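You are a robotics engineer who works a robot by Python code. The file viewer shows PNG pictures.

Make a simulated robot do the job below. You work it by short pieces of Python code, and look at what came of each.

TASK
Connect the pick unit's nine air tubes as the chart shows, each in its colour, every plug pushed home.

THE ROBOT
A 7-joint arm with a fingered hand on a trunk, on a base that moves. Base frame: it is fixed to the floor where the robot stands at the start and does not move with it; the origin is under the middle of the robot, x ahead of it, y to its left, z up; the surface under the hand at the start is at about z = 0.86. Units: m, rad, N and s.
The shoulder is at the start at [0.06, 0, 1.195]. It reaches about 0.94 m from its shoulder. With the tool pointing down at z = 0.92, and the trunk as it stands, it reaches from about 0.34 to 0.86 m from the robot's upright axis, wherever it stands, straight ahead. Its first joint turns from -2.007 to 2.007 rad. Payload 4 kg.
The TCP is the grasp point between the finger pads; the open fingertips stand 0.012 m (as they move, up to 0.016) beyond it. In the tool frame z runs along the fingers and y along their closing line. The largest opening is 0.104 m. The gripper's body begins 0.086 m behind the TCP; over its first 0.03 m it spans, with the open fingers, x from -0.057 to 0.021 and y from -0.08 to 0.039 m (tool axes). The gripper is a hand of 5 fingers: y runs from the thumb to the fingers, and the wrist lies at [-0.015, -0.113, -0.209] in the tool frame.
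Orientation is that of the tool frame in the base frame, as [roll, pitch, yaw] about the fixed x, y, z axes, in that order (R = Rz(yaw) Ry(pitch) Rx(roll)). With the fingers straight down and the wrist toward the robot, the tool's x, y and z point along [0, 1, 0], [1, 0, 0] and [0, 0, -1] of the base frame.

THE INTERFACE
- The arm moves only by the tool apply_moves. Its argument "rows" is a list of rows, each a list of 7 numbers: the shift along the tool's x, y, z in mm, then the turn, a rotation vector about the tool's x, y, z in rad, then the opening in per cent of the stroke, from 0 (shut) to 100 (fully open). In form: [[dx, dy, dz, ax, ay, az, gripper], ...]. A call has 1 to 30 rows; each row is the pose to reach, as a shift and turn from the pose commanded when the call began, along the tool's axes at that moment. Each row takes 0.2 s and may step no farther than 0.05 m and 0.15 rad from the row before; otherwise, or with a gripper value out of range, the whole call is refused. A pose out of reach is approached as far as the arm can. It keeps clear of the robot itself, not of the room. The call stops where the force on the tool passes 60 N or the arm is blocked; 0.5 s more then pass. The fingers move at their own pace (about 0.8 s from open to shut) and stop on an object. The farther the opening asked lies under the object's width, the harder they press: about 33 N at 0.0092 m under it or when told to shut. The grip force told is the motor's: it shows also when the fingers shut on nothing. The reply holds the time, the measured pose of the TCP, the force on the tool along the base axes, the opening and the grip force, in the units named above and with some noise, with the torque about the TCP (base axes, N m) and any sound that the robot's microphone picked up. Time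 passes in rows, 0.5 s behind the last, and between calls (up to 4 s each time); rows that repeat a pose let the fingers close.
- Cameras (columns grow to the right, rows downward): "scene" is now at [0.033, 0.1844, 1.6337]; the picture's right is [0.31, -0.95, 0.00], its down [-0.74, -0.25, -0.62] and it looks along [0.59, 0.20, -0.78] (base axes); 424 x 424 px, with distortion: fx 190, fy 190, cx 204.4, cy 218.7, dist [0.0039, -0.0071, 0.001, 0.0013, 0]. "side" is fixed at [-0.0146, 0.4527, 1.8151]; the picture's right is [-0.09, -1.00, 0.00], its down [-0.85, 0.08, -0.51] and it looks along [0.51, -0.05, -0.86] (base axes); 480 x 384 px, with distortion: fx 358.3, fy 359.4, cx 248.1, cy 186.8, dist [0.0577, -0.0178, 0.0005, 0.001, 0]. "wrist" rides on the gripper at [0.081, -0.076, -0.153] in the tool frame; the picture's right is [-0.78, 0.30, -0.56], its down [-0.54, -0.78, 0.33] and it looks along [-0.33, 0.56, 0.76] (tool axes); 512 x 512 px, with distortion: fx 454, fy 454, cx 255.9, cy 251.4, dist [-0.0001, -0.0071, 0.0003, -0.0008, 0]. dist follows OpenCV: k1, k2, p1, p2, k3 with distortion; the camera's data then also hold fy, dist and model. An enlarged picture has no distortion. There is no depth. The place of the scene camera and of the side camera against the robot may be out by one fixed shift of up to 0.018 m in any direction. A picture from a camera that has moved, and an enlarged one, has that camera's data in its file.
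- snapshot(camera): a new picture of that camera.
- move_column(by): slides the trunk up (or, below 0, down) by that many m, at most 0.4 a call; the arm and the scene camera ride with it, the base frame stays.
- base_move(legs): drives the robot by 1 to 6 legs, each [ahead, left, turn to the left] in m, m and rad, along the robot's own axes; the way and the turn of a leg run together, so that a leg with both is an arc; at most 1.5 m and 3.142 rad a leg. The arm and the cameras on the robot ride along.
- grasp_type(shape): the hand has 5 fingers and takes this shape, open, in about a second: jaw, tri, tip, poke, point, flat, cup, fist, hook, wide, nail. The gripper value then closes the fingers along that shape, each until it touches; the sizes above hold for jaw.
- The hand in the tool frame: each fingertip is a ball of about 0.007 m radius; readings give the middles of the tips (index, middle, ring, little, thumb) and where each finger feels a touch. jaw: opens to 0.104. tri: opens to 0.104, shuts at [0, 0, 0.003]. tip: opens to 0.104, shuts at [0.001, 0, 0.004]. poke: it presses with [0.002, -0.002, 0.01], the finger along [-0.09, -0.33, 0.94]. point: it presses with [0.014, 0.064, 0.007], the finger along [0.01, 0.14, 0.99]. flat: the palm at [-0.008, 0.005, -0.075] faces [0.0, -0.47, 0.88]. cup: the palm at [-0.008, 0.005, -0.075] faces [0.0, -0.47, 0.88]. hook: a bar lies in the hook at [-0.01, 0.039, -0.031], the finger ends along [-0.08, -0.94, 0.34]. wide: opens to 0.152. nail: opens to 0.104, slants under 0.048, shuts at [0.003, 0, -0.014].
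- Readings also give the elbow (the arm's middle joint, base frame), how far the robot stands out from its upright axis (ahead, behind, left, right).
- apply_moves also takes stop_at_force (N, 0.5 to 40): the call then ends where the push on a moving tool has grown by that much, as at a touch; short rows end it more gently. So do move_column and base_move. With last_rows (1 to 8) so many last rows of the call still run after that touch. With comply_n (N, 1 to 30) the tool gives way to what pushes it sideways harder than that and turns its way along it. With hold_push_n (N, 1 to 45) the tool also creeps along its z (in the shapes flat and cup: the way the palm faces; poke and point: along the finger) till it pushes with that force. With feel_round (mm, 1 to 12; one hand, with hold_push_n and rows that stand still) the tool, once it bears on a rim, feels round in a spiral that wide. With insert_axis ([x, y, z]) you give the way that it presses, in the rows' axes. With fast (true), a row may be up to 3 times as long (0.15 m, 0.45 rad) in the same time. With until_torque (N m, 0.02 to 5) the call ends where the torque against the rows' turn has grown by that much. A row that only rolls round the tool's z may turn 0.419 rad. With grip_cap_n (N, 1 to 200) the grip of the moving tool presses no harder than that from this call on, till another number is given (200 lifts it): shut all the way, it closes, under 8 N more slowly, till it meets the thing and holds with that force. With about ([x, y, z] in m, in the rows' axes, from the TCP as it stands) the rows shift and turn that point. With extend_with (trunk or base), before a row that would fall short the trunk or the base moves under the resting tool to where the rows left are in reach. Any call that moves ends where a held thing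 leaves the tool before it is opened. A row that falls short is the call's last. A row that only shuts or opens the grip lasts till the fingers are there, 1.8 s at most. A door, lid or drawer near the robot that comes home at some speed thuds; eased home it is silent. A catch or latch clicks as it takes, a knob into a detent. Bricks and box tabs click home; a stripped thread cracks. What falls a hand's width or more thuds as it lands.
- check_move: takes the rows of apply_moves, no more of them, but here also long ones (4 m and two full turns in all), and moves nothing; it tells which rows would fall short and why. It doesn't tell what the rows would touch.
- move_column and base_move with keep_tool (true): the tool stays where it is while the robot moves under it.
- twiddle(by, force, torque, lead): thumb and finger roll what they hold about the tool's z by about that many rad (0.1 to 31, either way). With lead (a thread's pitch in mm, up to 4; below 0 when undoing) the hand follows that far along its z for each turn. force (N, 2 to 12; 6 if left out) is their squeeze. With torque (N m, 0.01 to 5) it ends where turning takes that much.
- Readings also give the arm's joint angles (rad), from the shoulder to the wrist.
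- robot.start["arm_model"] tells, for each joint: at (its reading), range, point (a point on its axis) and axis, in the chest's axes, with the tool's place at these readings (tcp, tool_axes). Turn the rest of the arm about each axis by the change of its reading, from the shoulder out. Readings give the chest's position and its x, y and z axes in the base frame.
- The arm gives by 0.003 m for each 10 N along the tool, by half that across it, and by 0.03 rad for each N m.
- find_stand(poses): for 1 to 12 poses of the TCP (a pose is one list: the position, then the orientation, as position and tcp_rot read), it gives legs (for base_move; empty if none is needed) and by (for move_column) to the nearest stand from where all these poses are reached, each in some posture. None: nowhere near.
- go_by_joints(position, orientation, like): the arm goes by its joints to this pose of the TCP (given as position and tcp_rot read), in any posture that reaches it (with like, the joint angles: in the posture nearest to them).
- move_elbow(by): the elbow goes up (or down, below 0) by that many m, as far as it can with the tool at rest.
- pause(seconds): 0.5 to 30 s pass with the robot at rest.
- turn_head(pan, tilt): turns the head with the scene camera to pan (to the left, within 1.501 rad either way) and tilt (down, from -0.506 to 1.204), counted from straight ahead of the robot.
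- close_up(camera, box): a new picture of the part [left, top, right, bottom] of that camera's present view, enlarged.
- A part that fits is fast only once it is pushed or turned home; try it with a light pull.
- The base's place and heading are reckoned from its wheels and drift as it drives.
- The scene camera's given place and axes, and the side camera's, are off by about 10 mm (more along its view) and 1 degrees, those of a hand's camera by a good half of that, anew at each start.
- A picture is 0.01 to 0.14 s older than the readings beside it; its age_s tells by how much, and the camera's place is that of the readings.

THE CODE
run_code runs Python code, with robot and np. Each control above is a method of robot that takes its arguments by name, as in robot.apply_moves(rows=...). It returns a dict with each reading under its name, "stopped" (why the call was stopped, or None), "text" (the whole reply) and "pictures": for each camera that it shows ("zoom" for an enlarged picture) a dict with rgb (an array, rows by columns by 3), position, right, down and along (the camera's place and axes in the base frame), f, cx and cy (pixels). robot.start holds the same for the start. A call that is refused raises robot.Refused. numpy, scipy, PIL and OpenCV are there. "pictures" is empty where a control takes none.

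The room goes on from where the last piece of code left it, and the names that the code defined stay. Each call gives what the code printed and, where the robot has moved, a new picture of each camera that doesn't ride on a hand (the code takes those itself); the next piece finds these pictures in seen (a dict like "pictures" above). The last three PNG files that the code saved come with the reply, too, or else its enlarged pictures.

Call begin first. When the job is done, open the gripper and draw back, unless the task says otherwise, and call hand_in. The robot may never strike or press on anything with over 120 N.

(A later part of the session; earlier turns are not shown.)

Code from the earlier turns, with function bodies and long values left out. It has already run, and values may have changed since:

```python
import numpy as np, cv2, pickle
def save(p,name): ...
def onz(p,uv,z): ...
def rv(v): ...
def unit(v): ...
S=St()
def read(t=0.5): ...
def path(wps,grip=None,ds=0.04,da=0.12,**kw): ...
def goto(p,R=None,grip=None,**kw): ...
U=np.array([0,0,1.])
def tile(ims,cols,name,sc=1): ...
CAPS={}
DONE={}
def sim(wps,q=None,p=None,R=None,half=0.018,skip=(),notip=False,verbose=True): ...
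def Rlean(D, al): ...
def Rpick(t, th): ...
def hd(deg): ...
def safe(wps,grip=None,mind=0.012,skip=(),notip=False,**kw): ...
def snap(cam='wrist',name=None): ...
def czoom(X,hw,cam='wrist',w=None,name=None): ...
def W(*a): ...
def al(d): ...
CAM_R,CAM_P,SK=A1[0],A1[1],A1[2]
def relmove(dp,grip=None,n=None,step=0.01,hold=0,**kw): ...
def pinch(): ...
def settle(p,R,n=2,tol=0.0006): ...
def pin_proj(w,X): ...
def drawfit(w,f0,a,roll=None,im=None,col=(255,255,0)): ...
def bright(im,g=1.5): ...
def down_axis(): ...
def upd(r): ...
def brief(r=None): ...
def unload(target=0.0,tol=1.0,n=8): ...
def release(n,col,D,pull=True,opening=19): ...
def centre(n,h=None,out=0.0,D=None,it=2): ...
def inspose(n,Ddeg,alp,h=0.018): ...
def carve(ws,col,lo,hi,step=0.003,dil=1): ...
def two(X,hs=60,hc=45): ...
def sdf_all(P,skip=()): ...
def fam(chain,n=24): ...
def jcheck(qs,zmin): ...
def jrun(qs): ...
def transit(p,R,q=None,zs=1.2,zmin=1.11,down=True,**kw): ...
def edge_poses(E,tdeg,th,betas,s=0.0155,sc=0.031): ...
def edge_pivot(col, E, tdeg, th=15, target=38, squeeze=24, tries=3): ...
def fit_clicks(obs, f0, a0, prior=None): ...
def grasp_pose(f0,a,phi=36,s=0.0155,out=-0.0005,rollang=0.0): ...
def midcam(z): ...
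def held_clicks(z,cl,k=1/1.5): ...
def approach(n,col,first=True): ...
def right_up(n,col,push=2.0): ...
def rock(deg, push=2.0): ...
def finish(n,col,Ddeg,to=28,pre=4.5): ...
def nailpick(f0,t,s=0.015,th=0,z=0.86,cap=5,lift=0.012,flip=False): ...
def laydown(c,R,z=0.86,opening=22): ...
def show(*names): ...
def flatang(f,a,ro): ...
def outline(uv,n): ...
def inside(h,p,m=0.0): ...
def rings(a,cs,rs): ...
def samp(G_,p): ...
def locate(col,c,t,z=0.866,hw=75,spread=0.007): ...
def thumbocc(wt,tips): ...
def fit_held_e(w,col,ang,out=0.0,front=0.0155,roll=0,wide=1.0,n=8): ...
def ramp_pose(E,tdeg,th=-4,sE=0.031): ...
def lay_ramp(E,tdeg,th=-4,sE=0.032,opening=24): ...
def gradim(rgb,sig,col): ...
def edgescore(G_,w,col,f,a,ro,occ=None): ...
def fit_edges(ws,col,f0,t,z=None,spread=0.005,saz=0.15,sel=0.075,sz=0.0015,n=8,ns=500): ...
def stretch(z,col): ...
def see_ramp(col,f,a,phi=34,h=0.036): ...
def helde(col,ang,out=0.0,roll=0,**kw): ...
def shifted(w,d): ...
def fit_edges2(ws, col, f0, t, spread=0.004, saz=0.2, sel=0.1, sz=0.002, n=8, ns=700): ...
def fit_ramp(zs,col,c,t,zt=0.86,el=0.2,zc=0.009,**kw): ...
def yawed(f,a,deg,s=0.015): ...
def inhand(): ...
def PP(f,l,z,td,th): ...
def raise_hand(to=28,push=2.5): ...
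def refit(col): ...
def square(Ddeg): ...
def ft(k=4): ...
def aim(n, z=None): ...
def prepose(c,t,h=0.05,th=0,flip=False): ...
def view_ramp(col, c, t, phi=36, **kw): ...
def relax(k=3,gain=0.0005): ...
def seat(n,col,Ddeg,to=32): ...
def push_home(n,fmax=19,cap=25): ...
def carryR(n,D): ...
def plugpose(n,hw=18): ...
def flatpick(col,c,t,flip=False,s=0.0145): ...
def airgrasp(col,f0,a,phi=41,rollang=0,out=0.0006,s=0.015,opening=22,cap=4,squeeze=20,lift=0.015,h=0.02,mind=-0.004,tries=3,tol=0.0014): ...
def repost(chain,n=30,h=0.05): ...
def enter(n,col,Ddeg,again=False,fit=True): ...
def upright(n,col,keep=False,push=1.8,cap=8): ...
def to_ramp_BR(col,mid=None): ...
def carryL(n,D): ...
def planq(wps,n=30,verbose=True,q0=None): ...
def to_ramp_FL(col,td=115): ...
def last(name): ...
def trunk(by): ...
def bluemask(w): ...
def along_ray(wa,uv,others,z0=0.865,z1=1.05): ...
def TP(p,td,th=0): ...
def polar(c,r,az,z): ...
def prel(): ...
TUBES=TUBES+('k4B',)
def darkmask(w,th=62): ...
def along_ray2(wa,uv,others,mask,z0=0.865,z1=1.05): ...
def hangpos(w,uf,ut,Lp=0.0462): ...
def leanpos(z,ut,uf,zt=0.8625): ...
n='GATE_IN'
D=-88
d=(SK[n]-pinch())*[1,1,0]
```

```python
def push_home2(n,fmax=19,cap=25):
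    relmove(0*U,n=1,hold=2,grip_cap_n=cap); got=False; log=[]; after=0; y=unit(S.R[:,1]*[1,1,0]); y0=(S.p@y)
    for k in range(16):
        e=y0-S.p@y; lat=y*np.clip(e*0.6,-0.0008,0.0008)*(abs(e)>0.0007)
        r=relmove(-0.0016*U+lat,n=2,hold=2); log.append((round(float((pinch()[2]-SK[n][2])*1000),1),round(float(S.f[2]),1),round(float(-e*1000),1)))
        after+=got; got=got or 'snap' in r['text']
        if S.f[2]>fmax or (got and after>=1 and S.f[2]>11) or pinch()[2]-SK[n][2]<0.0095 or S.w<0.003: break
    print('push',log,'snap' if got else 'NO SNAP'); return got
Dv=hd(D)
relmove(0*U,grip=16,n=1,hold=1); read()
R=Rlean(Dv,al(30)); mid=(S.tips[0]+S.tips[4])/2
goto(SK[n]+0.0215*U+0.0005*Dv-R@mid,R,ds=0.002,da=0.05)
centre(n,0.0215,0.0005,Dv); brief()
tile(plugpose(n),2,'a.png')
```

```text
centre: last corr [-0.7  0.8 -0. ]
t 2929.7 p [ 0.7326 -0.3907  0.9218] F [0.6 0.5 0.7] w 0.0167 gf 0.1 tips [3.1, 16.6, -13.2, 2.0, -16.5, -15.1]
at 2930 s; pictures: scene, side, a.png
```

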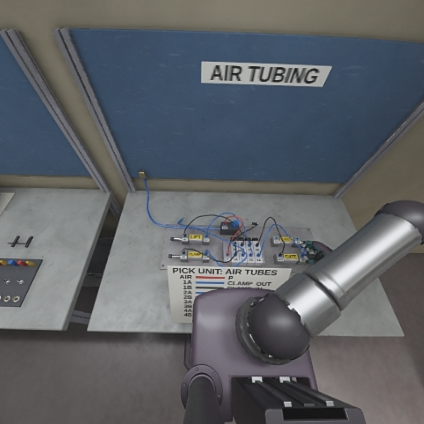

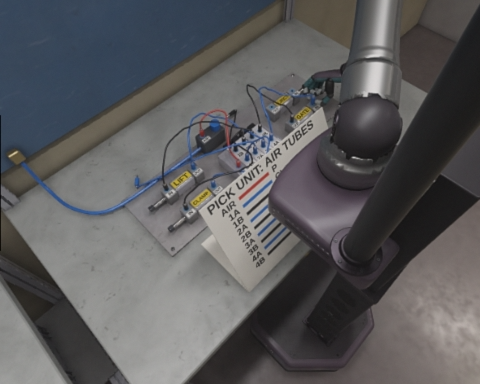

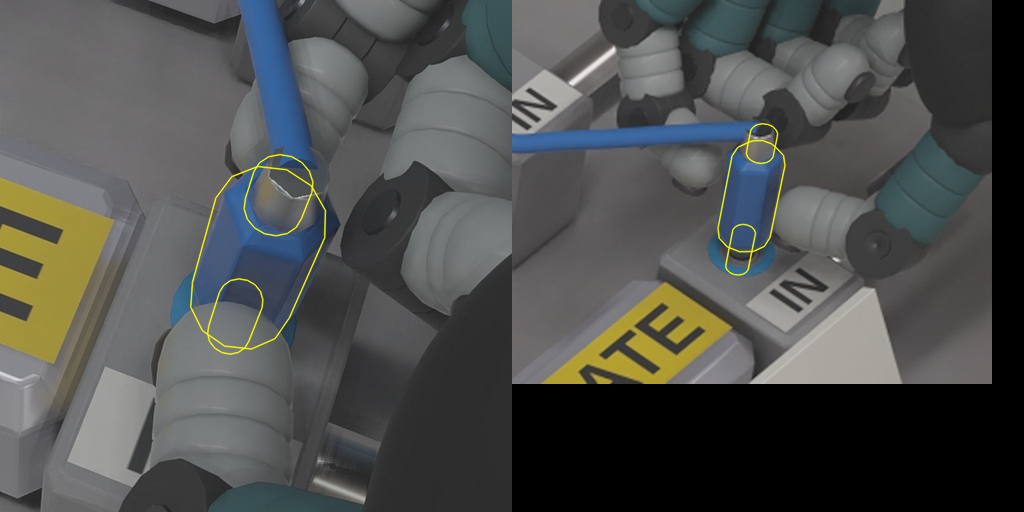

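```python
relmove(0.0009*Dv,n=1,hold=1)
relmove(0*U,grip=0,n=1,hold=5,grip_cap_n=6); brief(); prel()
ok=push_home2(n,fmax=18); brief()
tile(plugpose(n),2,'a.png')
```

```text
t 2932.1 p [ 0.7343 -0.392   0.9206] F [0.5 0.3 0.2] w 0.0077 gf 5.5 tips [2.7, 10.5, -12.9, 1.2, -13.7, -14.8] i[1, 6, -11] t[4, -7, -14]
pinch rel [-0.5 -0.1 19.7] alongD 0.1 alongY -0.5
>> heard: snap
push [(20.2, 4.6, -0.0), (20.3, 6.7, 0.1), (20.9, 8.8, 0.3), (21.1, 11.2, -0.3), (19.7, 13.5, -0.5), (15.5, 9.4, -0.3), (12.5, 10.5, -0.8), (12.3, 13.4, -0.6)] snap
t 2940.3 p [ 0.7339 -0.3933  0.9123] F [ 0.1  1.7 13.4] w 0.007 gf 25.1 tips [3.6, 10.2, -13.2, 3.9, -12.2, -14.5] i[1, 4, -9] t[1, -7, -9]
at 2940 s; pictures: scene, side, a.png
```

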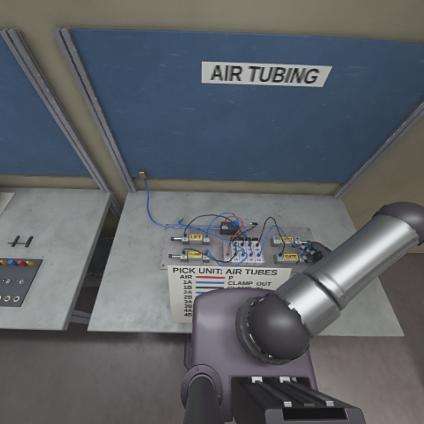

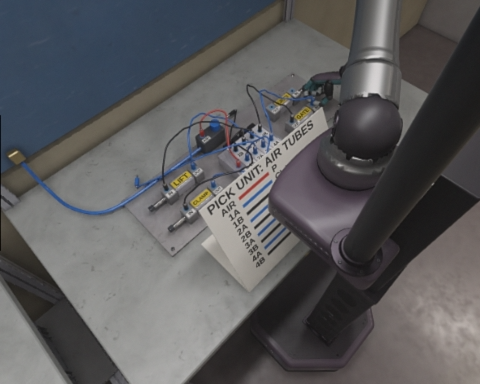

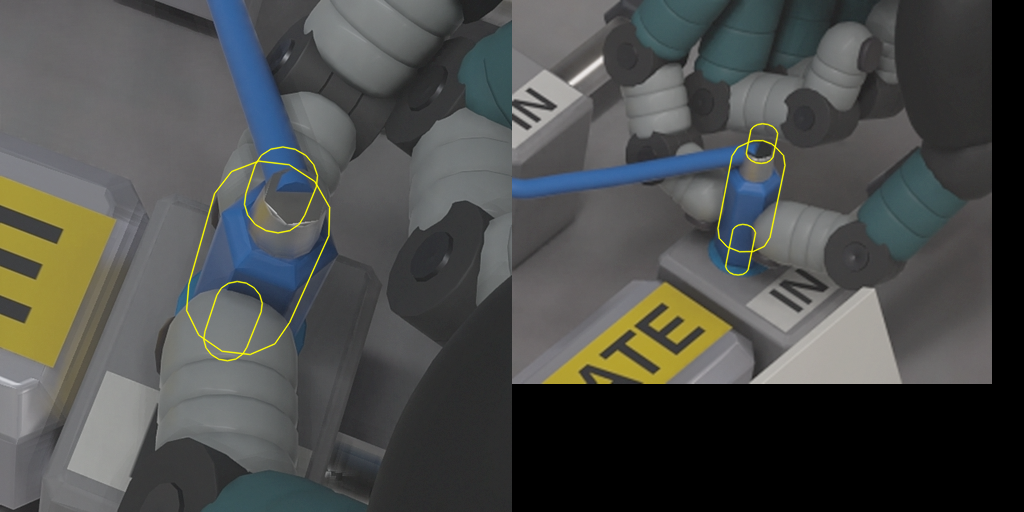

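```python
release(n,'blue',hd(-88))
safe([(S.p+0.07*U+0.05*hd(-80),S.R)],mind=-0.004,skip=TUBES); brief()
safe([PP(0.85,-0.50,1.12,-80,-30)],mind=0.01,skip=TUBES); read()
w=snap('wrist')
sv=czoom(W(0.82,-0.12,0.96),85,'side'); sc_=czoom(W(0.82,-0.12,0.95),55,'scene')
tile([bright(sv,1.35),bright(sc_,1.35),bright(w['rgb'],1.2)],3,'a.png')
```

```text
pull -1.0 N, rose 0.6 mm
t 2957.0 p [ 0.7441 -0.4772  1.0594] F [ 0.2 -0.3  0.3] w 0.0209 gf 0.1 tips [2.0, 18.6, -13.6, 3.4, -18.3, -15.2]
at 2959 s; pictures: scene, side, a.png
```

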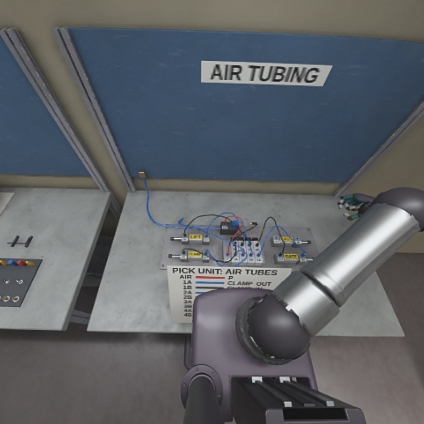

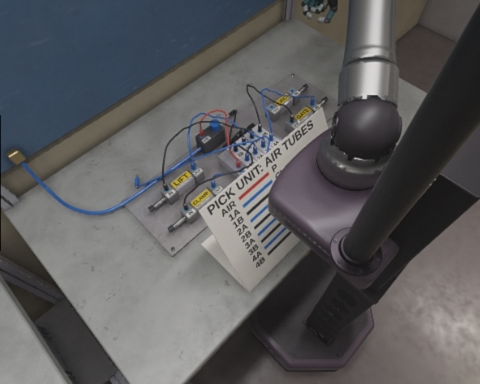

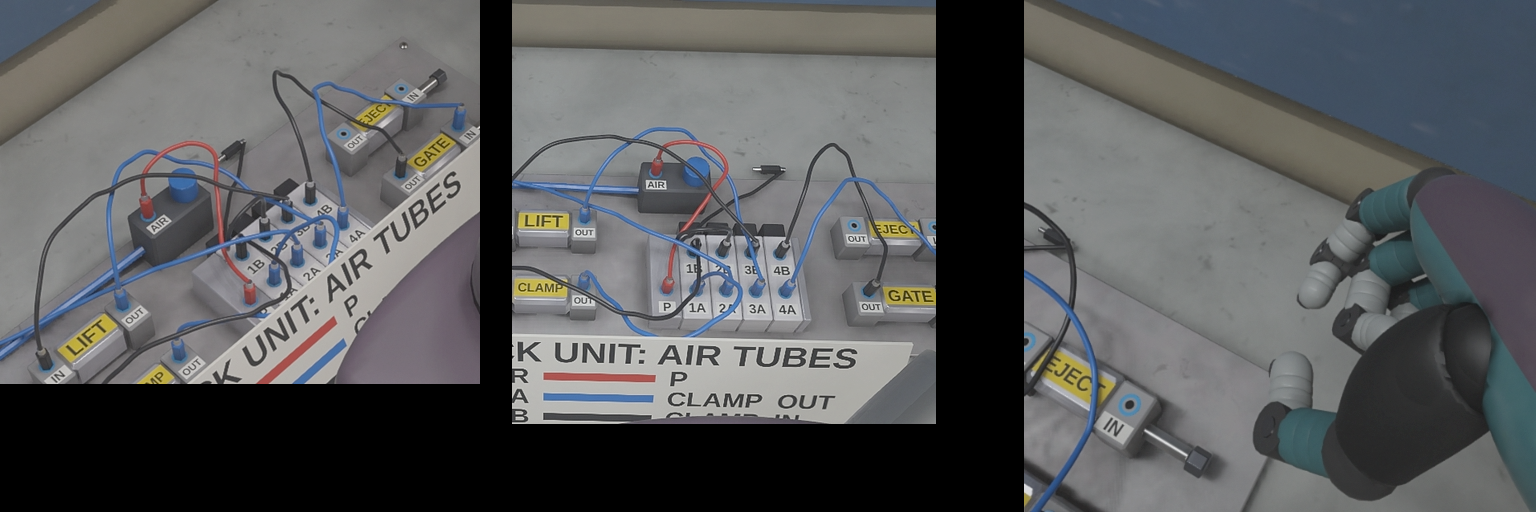

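```python
sv=czoom(W(0.80,-0.28,1.0),45,'side'); sc_=czoom(W(0.80,-0.28,1.0),30,'scene')
safe([PP(0.93,-0.40,1.12,-60,-50)],mind=0.01,skip=TUBES); read(); w=snap('wrist')
tile([bright(sv,1.35),bright(sc_,1.35),bright(w['rgb'],1.2)],3,'a.png'); print(S.q)
```

```text
Traceback (most recent call last):
  File "code367", line 2, in <module>
    safe([PP(0.93,-0.40,1.12,-60,-50)],mind=0.01,skip=TUBES); read(); w=snap('wrist')
    ~~~~^^^^^^^^^^^^^^^^^^^^^^^^^^^^^^^^^^^^^^^^^^^^^^^^^^^^
RuntimeError: unsafe: err 0.1172 [(0.0016, 'carriage', 'upper'), (0.0727, 'chart', 'upper'), (0.1604, 'wall', 'palm'), (0.1749, 'plugGATE_IN', 'forearm')] q [ 0.8327  1.8127 -0.1586  0.0349 -2.0186 -2.0071  2.4046]
at 2959 s; pictures: 3692_zoom.png, 3694_zoom.png
```

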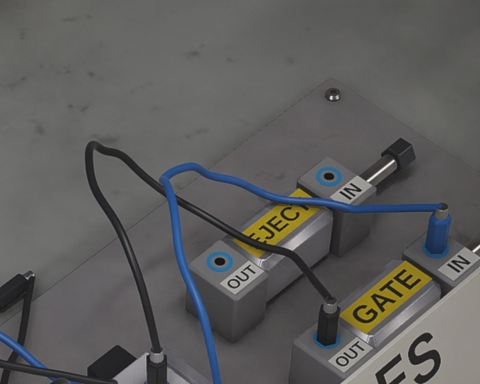

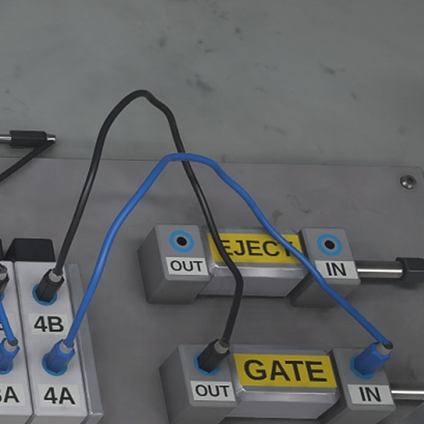

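```python
for uv in [(75,225),(100,145),(120,108),(142,93),(170,120),(190,170),(215,230),(238,280)]:
    print('k',uv,along_ray2(sc_,uv,[sv],lambda w:darkmask(w,70),z0=0.95,z1=1.16))
for uv in [(90,295),(115,228),(150,182),(180,157),(215,168),(260,212),(310,268),(350,308)]:
    print('b',uv,along_ray2(sc_,uv,[sv],bluemask,z0=0.95,z1=1.16))
```

```text
k (75, 225) [([0.8007, -0.1987, 0.9777], 0.0235), ([0.7115, -0.1385, 1.149], 0.0115)]
k (100, 145) [([0.8482, -0.2163, 1.0], 0.018), ([0.7905, -0.1792, 1.0962], 0.0115)]
k (120, 108) [([0.8824, -0.2377, 0.9917], 0.0255), ([0.8503, -0.2171, 1.042], 0.016)]
k (142, 93) [([0.9057, -0.262, 0.975], 0.047)]
k (170, 120) [([0.8953, -0.2855, 0.957], 0.014)]
k (190, 170) []
k (215, 230) [([0.7775, -0.2703, 1.0187], 0.0005)]
k (238, 280) [([0.7297, -0.2627, 1.049], 0.004)]
b (90, 295) [([0.7504, -0.1999, 0.98], 0.027)]
b (115, 228) [([0.7866, -0.2152, 1.0017], 0.0265)]
b (150, 182) [([0.8195, -0.243, 1.0027], 0.0285), ([0.7695, -0.2055, 1.0915], 0.012)]
b (180, 157) [([0.8519, -0.2763, 0.98], 0.06)]
b (215, 168) [([0.8535, -0.3062, 0.9632], 0.0145)]
b (260, 212) []
b (310, 268) []
b (350, 308) []
at 2959 s; pictures: none, as the robot has not moved
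```

```python
CAPS['k4B']=[(W(0.7816,-0.192,0.95),W(0.80,-0.2,0.985),0.003),(W(0.80,-0.2,0.985),W(0.85,-0.216,1.0),0.003),(W(0.85,-0.216,1.0),W(0.906,-0.262,0.975),0.003),(W(0.906,-0.262,0.975),W(0.78,-0.31,0.95),0.003)]
CAPS['b4A']=[(W(0.7315,-0.1915,0.95),W(0.787,-0.215,1.0),0.003),(W(0.787,-0.215,1.0),W(0.852,-0.276,0.98),0.003),(W(0.852,-0.276,0.98),W(0.733,-0.397,0.955),0.003)]
safe([PP(0.91,-0.36,1.10,-90,-10),PP(0.92,-0.29,1.06,-90,0)],mind=0.01); read()
w=czoom(W(0.88,-0.26,0.98),170); sv=czoom(W(0.87,-0.26,0.98),25,'side')
tile([bright(w,1.3),bright(sv,1.35)],2,'a.png'); print(S.q)
```

```text
[ 0.436  0.843 -0.131  1.742 -1.492 -0.387  1.11 ]
at 2962 s; pictures: scene, side, a.png
```

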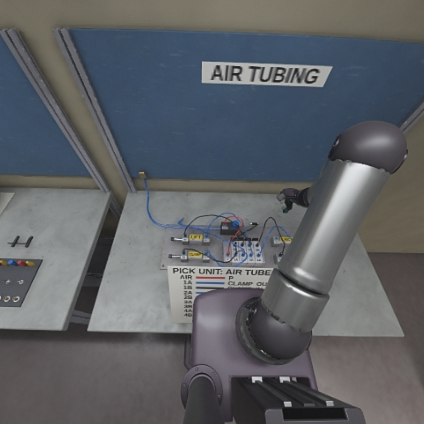

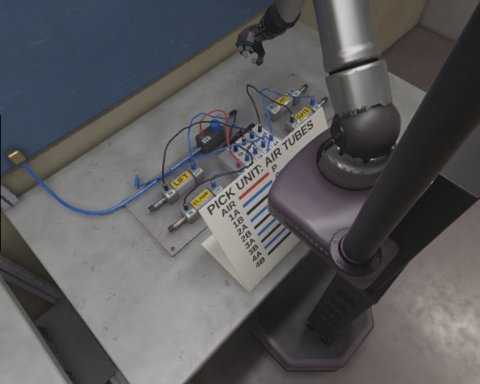

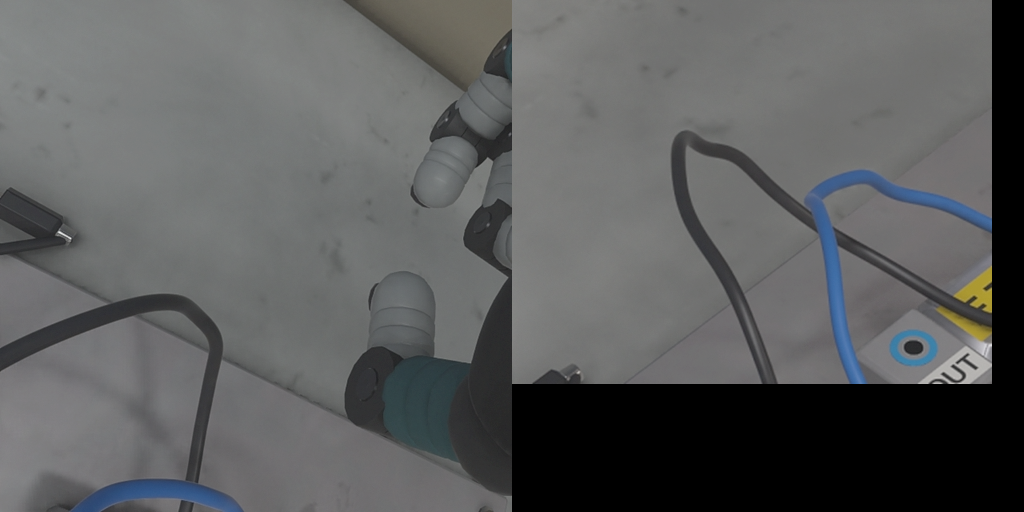

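```python
for uv in [(20,348),(60,328),(100,314),(140,303),(170,301),(195,313),(213,335),(212,375),(203,420),(195,460)]:
    print('k',uv,along_ray2(w,uv,[sv],lambda w:darkmask(w,72),z0=0.91,z1=1.08))
for uv in [(100,499),(150,488),(200,493)]: print('b',uv,along_ray2(w,uv,[sv],bluemask,z0=0.91,z1=1.1))
print('2B plug',onz(w,(28,212),0.866),onz(w,(72,240),0.866))
```

```text
k (20, 348) [([0.8792, -0.2351, 0.9215], 0.001), ([0.8693, -0.2269, 1.0095], 0.046)]
k (60, 328) [([0.8779, -0.2334, 1.002], 0.041)]
k (100, 314) [([0.8871, -0.2422, 0.9902], 0.0425), ([0.8708, -0.2285, 1.0767], 0.0005)]
k (140, 303) [([0.8981, -0.2539, 0.9735], 0.051), ([0.8767, -0.2348, 1.0692], 0.0005)]
k (170, 301) [([0.9116, -0.2707, 0.937], 0.034), ([0.8999, -0.2594, 0.9847], 0.0095)]
k (195, 313) [([0.9041, -0.2726, 0.9682], 0.0105)]
k (213, 335) [([0.903, -0.285, 0.957], 0.012)]
k (212, 375) [([0.8947, -0.2972, 0.9372], 0.0165)]
k (203, 420) []
k (195, 460) [([0.8686, -0.3108, 0.919], 0.013)]
b (100, 499) [([0.847, -0.2739, 0.9575], 0.07)]
b (150, 488) [([0.8536, -0.2795, 0.9797], 0.0075)]
b (200, 493) [([0.8574, -0.2984, 0.9685], 0.008)]
2B plug [ 0.9356 -0.2131  0.866 ] [ 0.9335 -0.2351  0.866 ]
at 2962 s; pictures: none, as the robot has not moved
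```

```python
G0=W(0.8985,-0.257,0.984); td=-65
def TPr(p,td,th,roll): 
    R=Rpick(hd(td),al(th)); return (np.array(p,float),rv(hd(td)*al(roll))@R)
flip=[TPr(W(0.885,-0.256,1.04),td,-15,0),TPr(W(0.83,-0.25,1.095),td,-15,-5),TPr(W(0.77,-0.245,1.11),td,-15,-12),TPr(W(0.71,-0.245,1.09),td,-15,-18),TPr(W(0.672,-0.255,1.05),td,-15,-20)]
print('wrist offset at end',flip[-1][1]@np.array([-0.015,-0.113,-0.209]))
sim([TP(G0+0.06*U,td,-15),TP(G0,td,-15)]+flip,skip=TUBES)
safe([TP(G0+0.075*U,td,-15)],mind=0.005,skip=TUBES)
upd(robot.grasp_type(shape='jaw')); S.g=100
relmove(0*U,grip=22,n=1,hold=2,grip_cap_n=6)
goto(*TP(G0+0.04*U,td,-15),ds=0.02); settle(*TP(G0+0.04*U,td,-15))
goto(*TP(G0+0.002*U,td,-15),ds=0.005,stop_at_force=2.5); brief()
z=czoom(G0,100); im=bright(z,1.3).copy()
for X in (G0,S.p): 
    u,v=pin_proj(z,X[None])[0]; cv2.circle(im,(int(u),int(v)),4,(255,255,0),1)
tile([im,bright(czoom(G0,25,'side'),1.3)],2,'a.png')
```

```text
wrist offset at end [-0.0059 -0.0784  0.2247]
sim err 0.0000 margin 0.56 q [ 0.5   0.67 -0.36  2.1  -2.21 -0.75  1.23] [(0.0389, 'chart', 'thumb'), (0.0774, 'carriage', 'upper'), (0.0824, 'EJECT_OUT', 'thumb'), (0.0869, 'EJECT', 'thumb')]
t 2970.6 p [ 0.8999 -0.2552  0.9862] F [-1.   0.1  0.1] w 0.0245 gf 0.1 tips [6.2, 18.0, 3.8, 0.2, -19.3, 2.3]
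at 2971 s; pictures: scene, side, a.png
```

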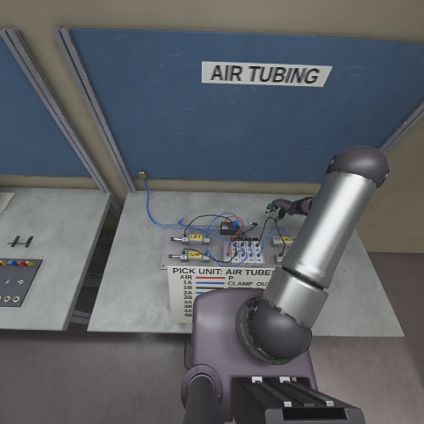

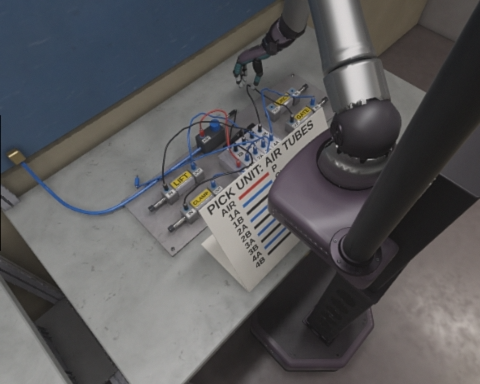

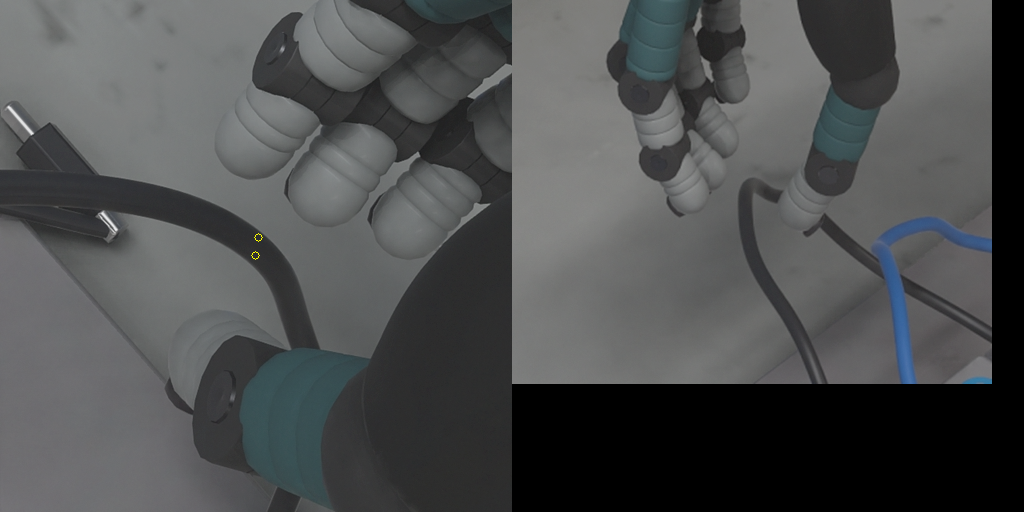

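```python
relmove(-0.005*U,step=0.002,stop_at_force=2.5)
relmove(0*U,grip=0,n=1,hold=6,grip_cap_n=6); brief()
r=path(flip[:3],ds=0.01,da=0.06,stop_at_force=2.0); brief()
i1=bright(czoom(W(0.78,-0.27,1.02),45,'side'),1.3)
if not r['stopped']:
    r=path(flip[3:],ds=0.01,da=0.06,stop_at_force=2.0); brief()
tile([i1,bright(czoom(W(0.74,-0.27,1.02),45,'side'),1.3),bright(czoom(W(0.74,-0.27,1.0),32,'scene'),1.3)],3,'a.png')
```

```text
t 2974.1 p [ 0.901  -0.2566  0.981 ] F [ 0.1  0.  -0.1] w 0.0001 gf 5.8 tips [6.3, -0.4, 2.6, -0.9, -9.4, 3.7] 
STOPPED stopped in row 16: touch
t 2980.4 p [ 0.8326 -0.2518  1.0895] F [-0.4 -0.  -0.2] w 0.0001 gf 6.0 tips [6.3, -0.4, 2.6, -0.6, -7.6, 4.3]
at 2980 s; pictures: scene, side, a.png
```

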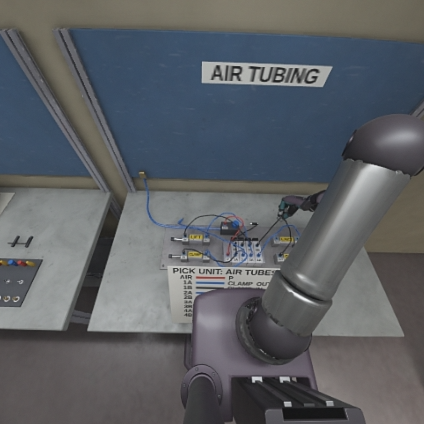

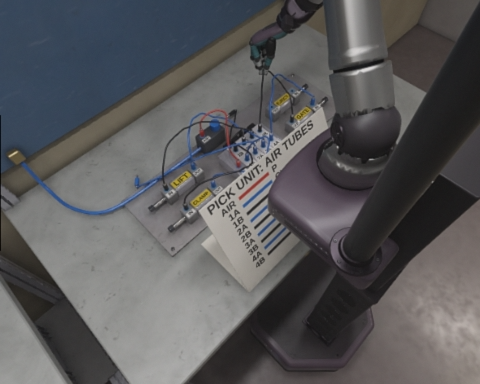

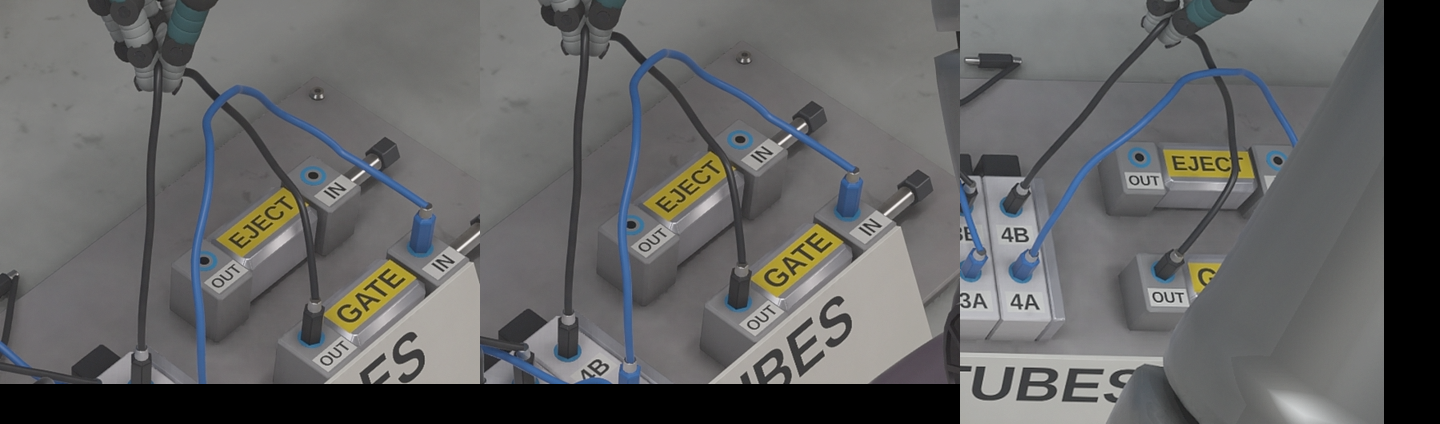

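```python
flip2=[TPr(W(0.80,-0.238,1.09),td,-15,-8),TPr(W(0.76,-0.233,1.09),td,-15,-12),TPr(W(0.715,-0.233,1.072),td,-15,-18),TPr(W(0.68,-0.24,1.04),td,-15,-22)]
sim(flip2,skip=TUBES)
r=path(flip2,ds=0.01,da=0.06,stop_at_force=2.3); brief()
tile([bright(czoom(W(0.74,-0.27,1.02),45,'side'),1.3),bright(czoom(W(0.74,-0.27,1.0),32,'scene'),1.3),bright(snap('wrist')['rgb'],1.2)],3,'a.png')
```

```text
sim err 0.0000 margin 0.55 q [ 0.43  0.7  -0.36  2.1  -2.19 -0.71  1.28] [(0.035, 'chart', 'thumb'), (0.0808, 'plug4A', 'idx'), (0.0879, 'plugGATE_OUT', 'knuckle'), (0.0976, 'plug4B', 'idx')]
t 2987.8 p [ 0.6801 -0.238   1.0419] F [-0.7 -0.3  0.4] w 0.0001 gf 5.4 tips [6.3, -0.4, 2.6, -0.6, -7.6, 4.3]
at 2988 s; pictures: scene, side, a.png
```

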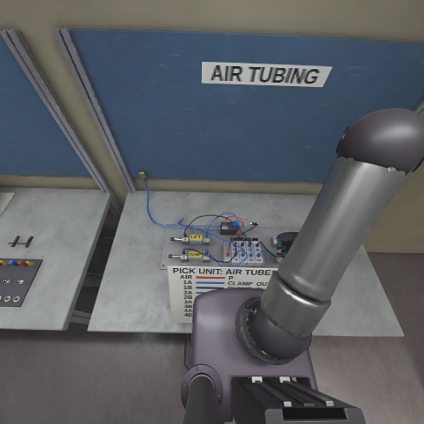

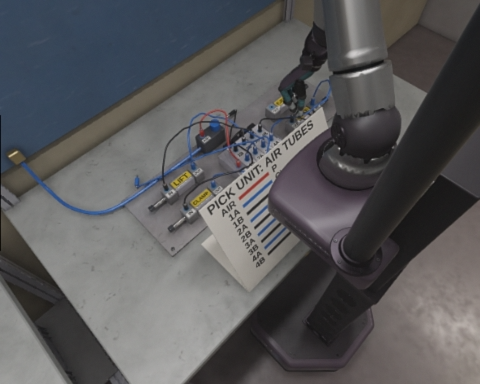

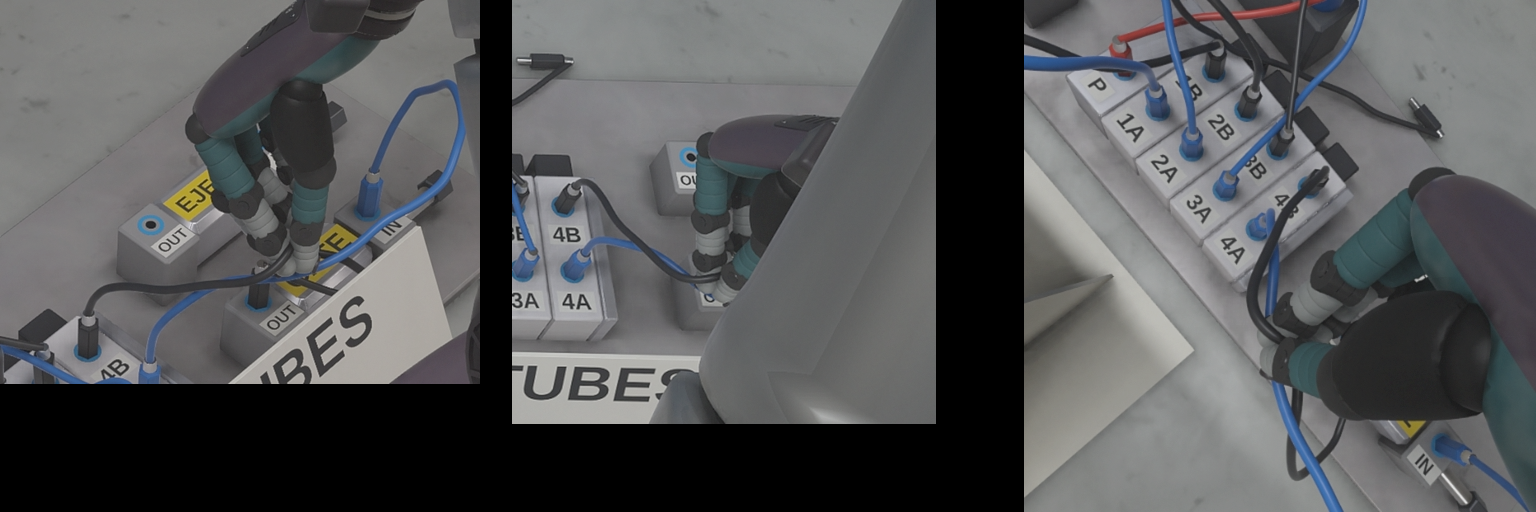

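```python
relmove(0*U,grip=12,n=1,hold=2); relmove(0*U,grip=24,n=1,hold=2)
relmove(0.10*U-0.02*hd(90),step=0.008,stop_at_force=2.3); brief()
safe([TP(W(0.85,-0.40,1.18),-75,-10)],mind=0.01,skip=TUBES); read()
sv=czoom(W(0.76,-0.30,0.98),55,'side'); sc_=czoom(W(0.76,-0.30,0.98),38,'scene')
tile([bright(sv,1.3),bright(sc_,1.3),bright(snap('wrist')['rgb'],1.2)],3,'a.png')
```

```text
STOPPED stopped in row 10: touch
t 2994.3 p [ 0.68   -0.2507  1.1006] F [ 0.4 -0.8 -2.1] w 0.0267 gf 0.0 tips [6.0, 18.4, 4.2, -0.2, -19.8, 3.7] 
>> heard: pop, thud
at 2997 s; pictures: scene, side, a.png
```

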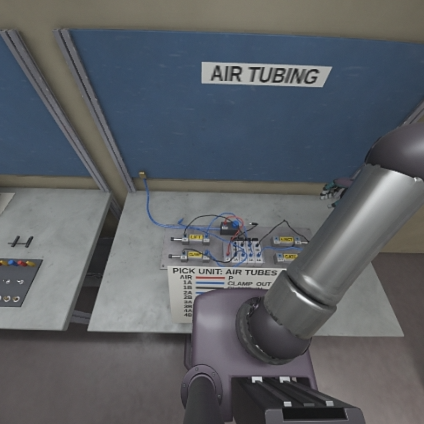

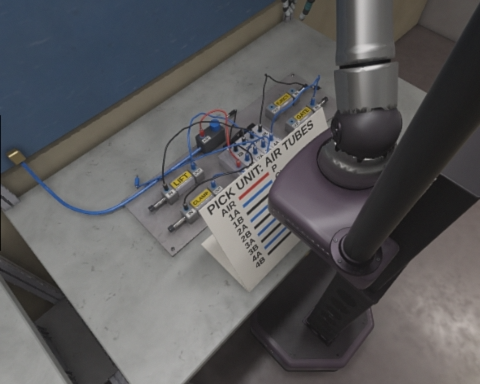

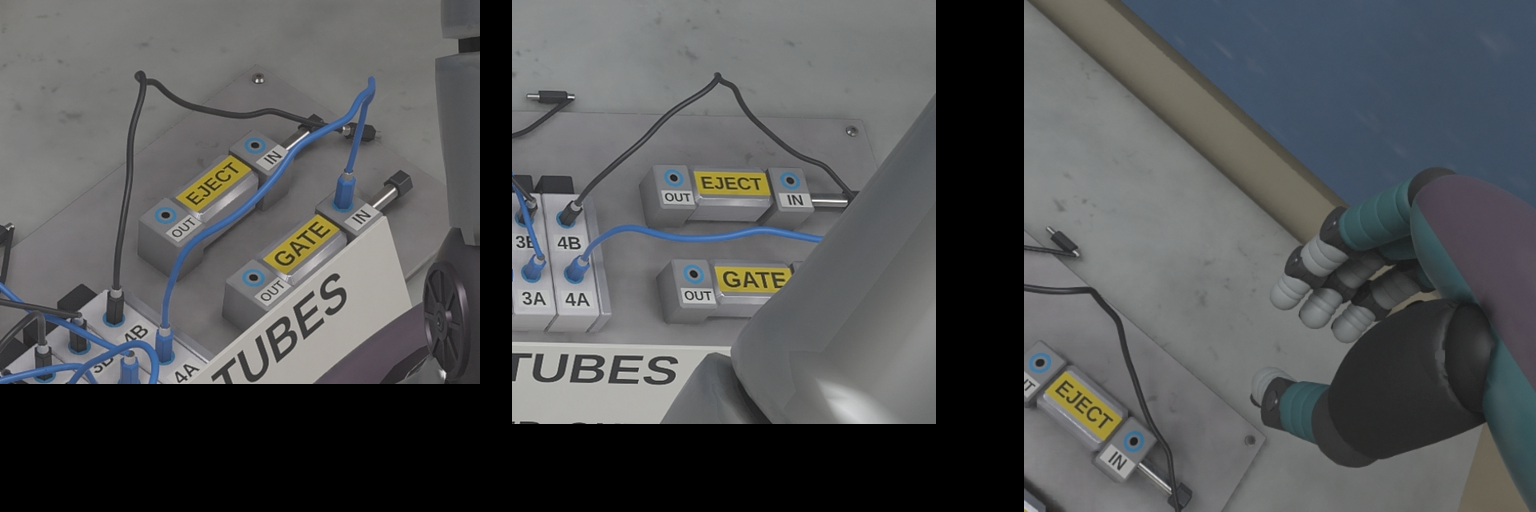

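```python
DONE.pop('GATE_OUT',None)
def seatview(n,hw=14,cam='side'):
    z=czoom(SK[n]+0.017*U,hw,cam); return drawfit(z,SK[n],-U,None,bright(z,1.35))
ims=[seatview(k) for k in ('4B','4A','GATE_IN','3B')]
tile(ims,4,'a.png')
tile([bright(czoom(W(0.87,-0.29,0.96),14,'side'),1.4),bright(czoom(W(0.87,-0.29,0.96),12,'scene'),1.4),bright(czoom(W(0.80,-0.48,0.88),22,'side'),1.4)],3,'b.png')
```

```text
at 2997 s; pictures: a.png, b.png
```

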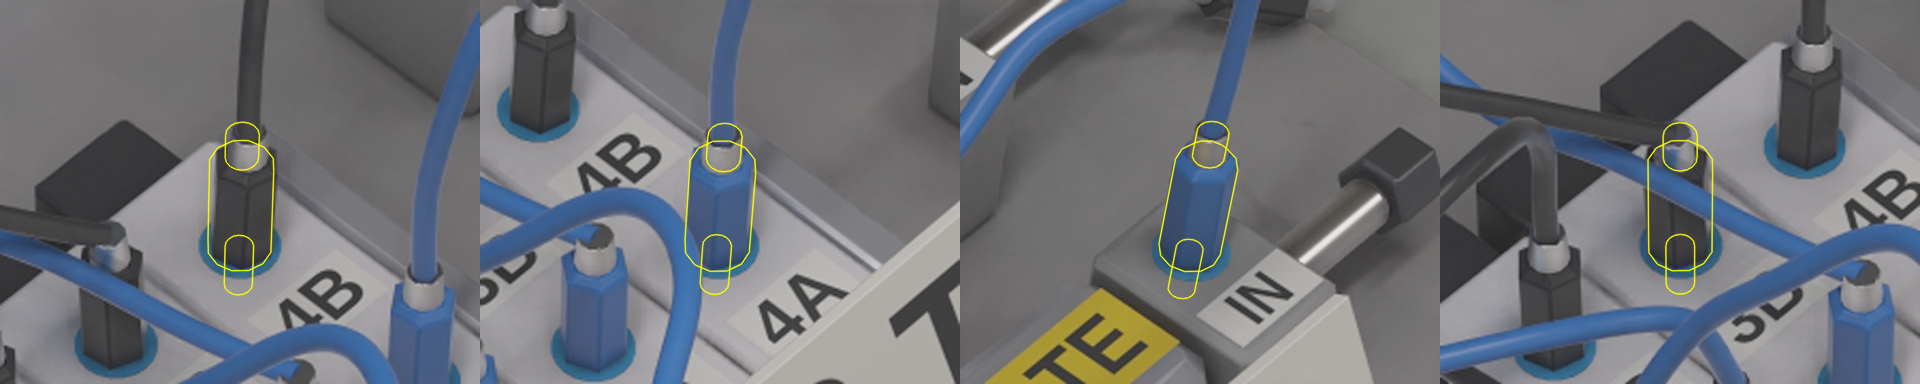

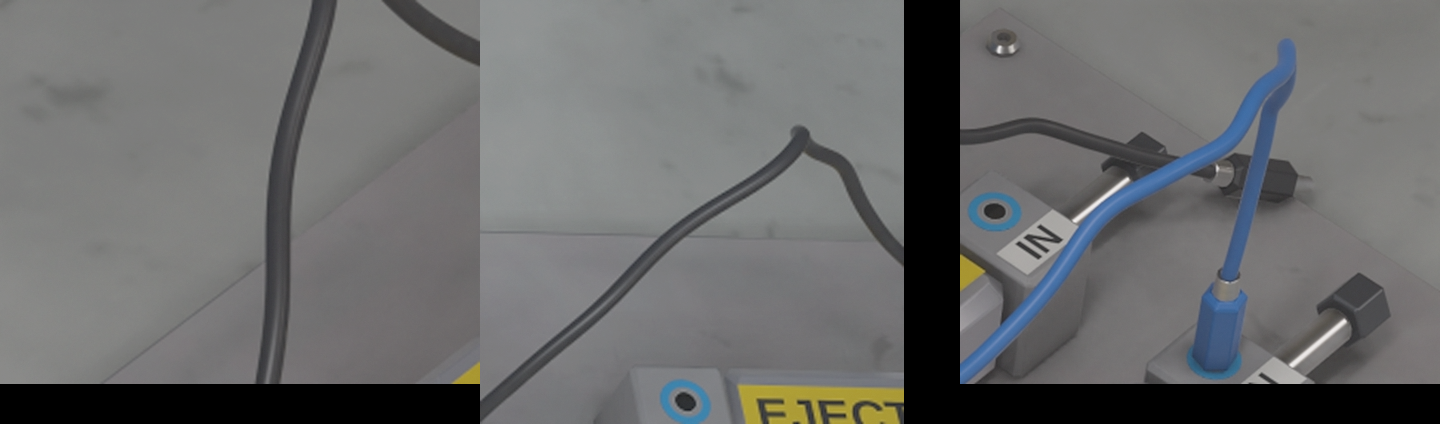

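```python
def gsafe(wps,f=2.3,ds=0.015,da=0.08,mind=0.003,skip=None,**kw):
    r=safe(wps,mind=mind,ds=ds,da=da,stop_at_force=f,skip=TUBES if skip is None else skip,**kw)
    if r['stopped']: brief(); raise RuntimeError('guard stop')
    return r
def gmove(d,f=2.3,step=0.008,**kw):
    r=relmove(d,step=step,stop_at_force=f,**kw)
    if r['stopped']: brief(); raise RuntimeError('guard stop')
    return r
gsafe([TP(W(0.80,-0.50,1.13),-100,0)]); read(); w1=snap('wrist')
gsafe([TP(W(0.87,-0.47,1.12),-130,5)]); read(); w2=snap('wrist')
sv=czoom(W(0.79,-0.38,0.96),50,'side')
tile([bright(w1['rgb'],1.2),bright(w2['rgb'],1.2),bright(sv,1.3)],3,'a.png'); print(S.q)
```

```text
[ 0.272  0.831 -0.628  1.639 -1.861 -0.314  2.079]
at 3008 s; pictures: scene, side, a.png
```

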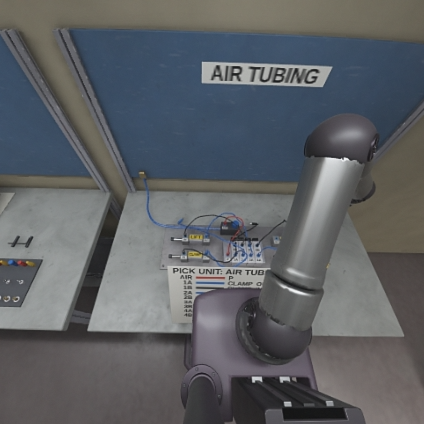

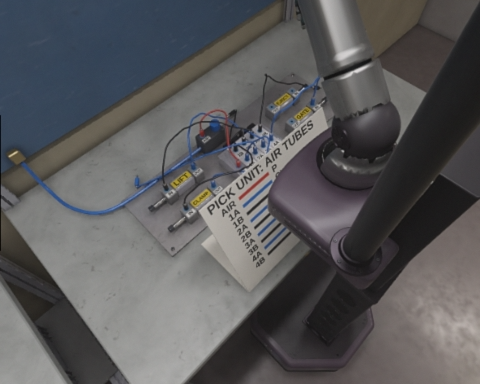

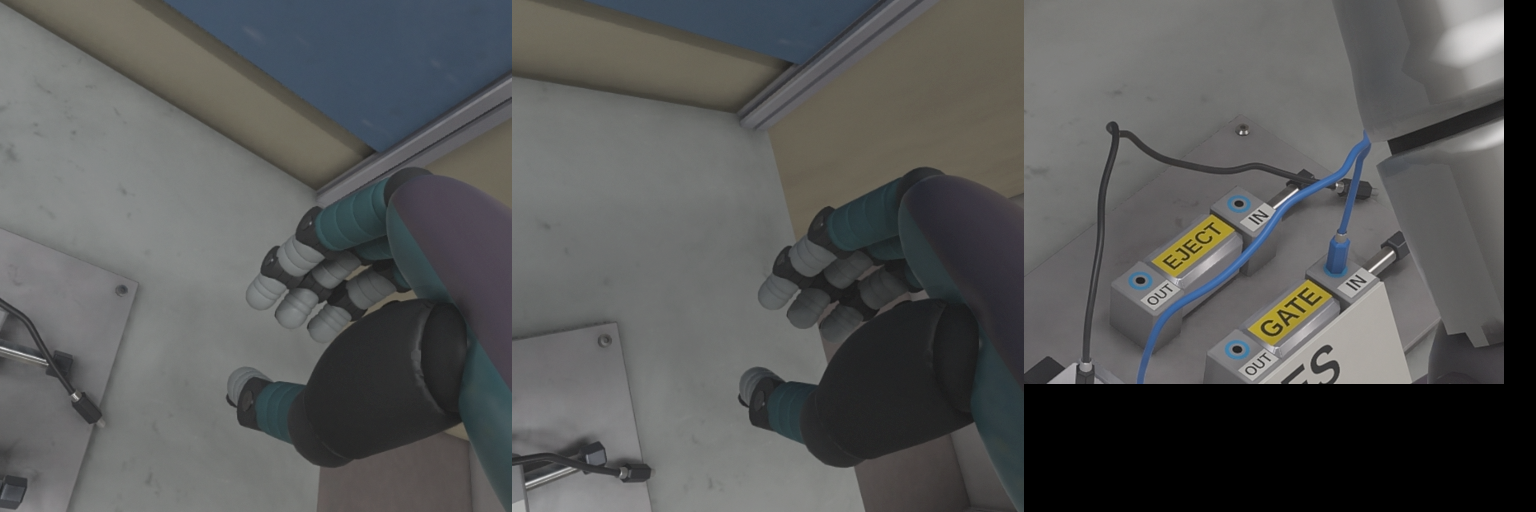

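```python
CAMP=np.array([0.081,-0.076,-0.153]); CAMA=unit(np.array([-0.33,0.56,0.76]))
def viewpose(X,dist,td,look=None):
    look=-U if look is None else unit(look); R=Rpick(hd(td),0); a=R@CAMA; ax=np.cross(a,look); Q=rv(unit(ax)*np.arcsin(min(1,np.linalg.norm(ax)))); R=Q@R
    return (X-dist*look-R@CAMP,R)
v1=viewpose(W(0.80,-0.38,0.93),0.38,-100,W(0.15,-0.15,-1)); v2=viewpose(W(0.80,-0.38,0.93),0.38,-100,W(0.5,-0.15,-1))
print(v1[0],v2[0]); sim([v1,v2],skip=())
gsafe([v1]); read(); w1=snap('wrist'); gsafe([v2]); read(); w2=snap('wrist')
tile([bright(w1['rgb'],1.2),bright(w2['rgb'],1.2)],2,'a.png'); print(S.q)
```

```text
[ 0.7374 -0.3633  1.1169] [ 0.6834 -0.3691  1.0894]
sim err 0.0000 margin 0.63 q [ 0.73  0.69 -0.48  1.96 -1.94 -0.96  1.24] [(0.0931, 'carriage', 'upper'), (0.1317, 'plugGATE_IN', 'tip'), (0.1327, 'chart', 'thumb'), (0.1399, 'b4A', 'tip')]
[ 0.747  0.695 -0.469  1.948 -1.953 -0.96   1.234]
at 3020 s; pictures: scene, side, a.png
```

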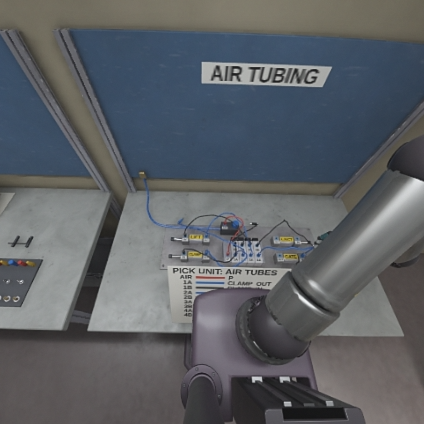

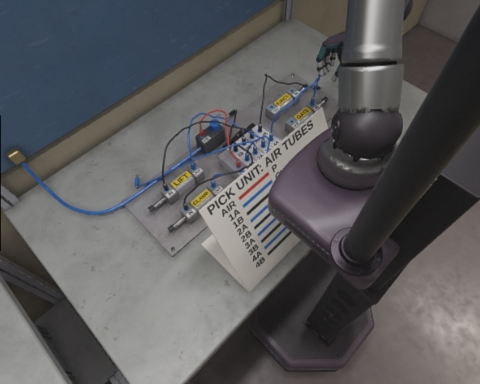

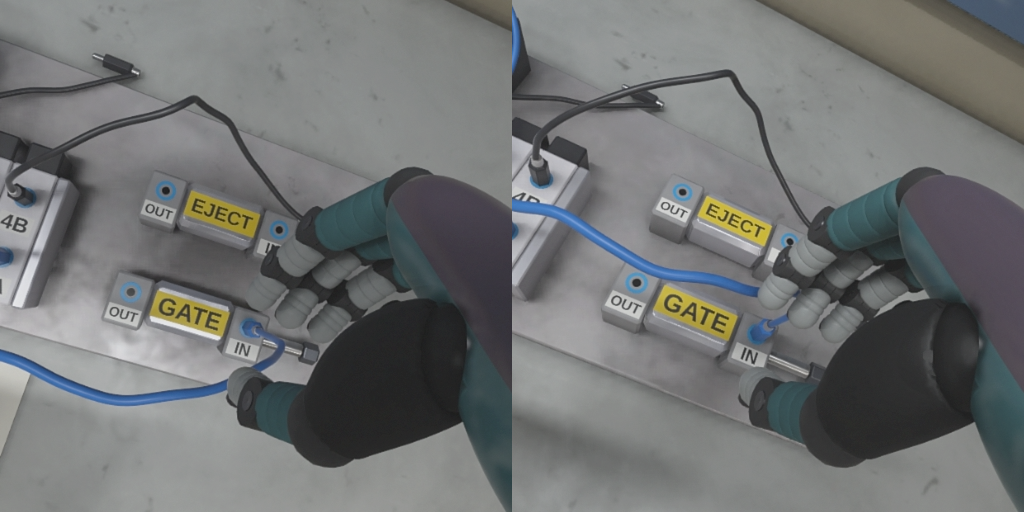

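```python
sv=czoom(W(0.79,-0.36,0.98),55,'side')
for uv in [(10,359),(40,371),(80,391),(125,400),(170,395),(215,386),(250,372),(275,356),(278,342)]: print('b',uv,along_ray2(w1,uv,[sv],bluemask,z0=0.93,z1=1.16))
m=darkmask(w1,75)
for uv in [(45,155),(100,129),(150,115),(194,99),(225,119),(240,143),(255,168),(275,190),(295,213)]: print('k',uv,along_ray2(w1,uv,[w2],lambda w:darkmask(w,75),z0=0.88,z1=1.06))
save(bright(sv,1.3),'a.png')
```

```text
b (10, 359) [([0.6968, -0.2659, 1.0867], 0.0085)]
b (40, 371) [([0.6956, -0.2794, 1.0887], 0.0055)]
b (80, 391) [([0.6778, -0.2927, 1.033], 0.004), ([0.6918, -0.2979, 1.089], 0.006)]
b (125, 400) [([0.6797, -0.3172, 1.0352], 0.0035), ([0.6848, -0.3173, 1.0562], 0.0135), ([0.6923, -0.3173, 1.0867], 0.0075)]
b (170, 395) [([0.6952, -0.3374, 1.0672], 0.0125), ([0.6984, -0.3361, 1.0825], 0.009)]
b (215, 386) [([0.7054, -0.3573, 1.0697], 0.0125)]
b (250, 372) [([0.7149, -0.3759, 1.0555], 0.003)]
b (275, 356) [([0.7255, -0.3917, 1.0382], 0.0125)]
b (278, 342) [([0.7327, -0.398, 1.0135], 0.032)]
k (45, 155) [([0.8204, -0.1924, 0.905], 0.05), ([0.8004, -0.2256, 1.0101], 0.017)]
k (100, 129) [([0.8292, -0.2486, 1.0032], 0.0405), ([0.8217, -0.2547, 1.0295], 0.001)]
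k (150, 115) [([0.8403, -0.2785, 1.0292], 0.0065), ([0.8373, -0.2798, 1.0377], 0.0025)]
k (194, 99) [([0.8608, -0.2996, 1.0262], 0.0135)]
k (225, 119) [([0.8651, -0.3218, 1.003], 0.015)]
k (240, 143) [([0.8612, -0.3378, 0.98], 0.021)]
k (255, 168) [([0.8516, -0.3554, 0.9665], 0.018)]
k (275, 190) [([0.8468, -0.379, 0.9445], 0.017)]
k (295, 213) [([0.837, -0.4033, 0.933], 0.015)]
at 3020 s; pictures: a.png
```

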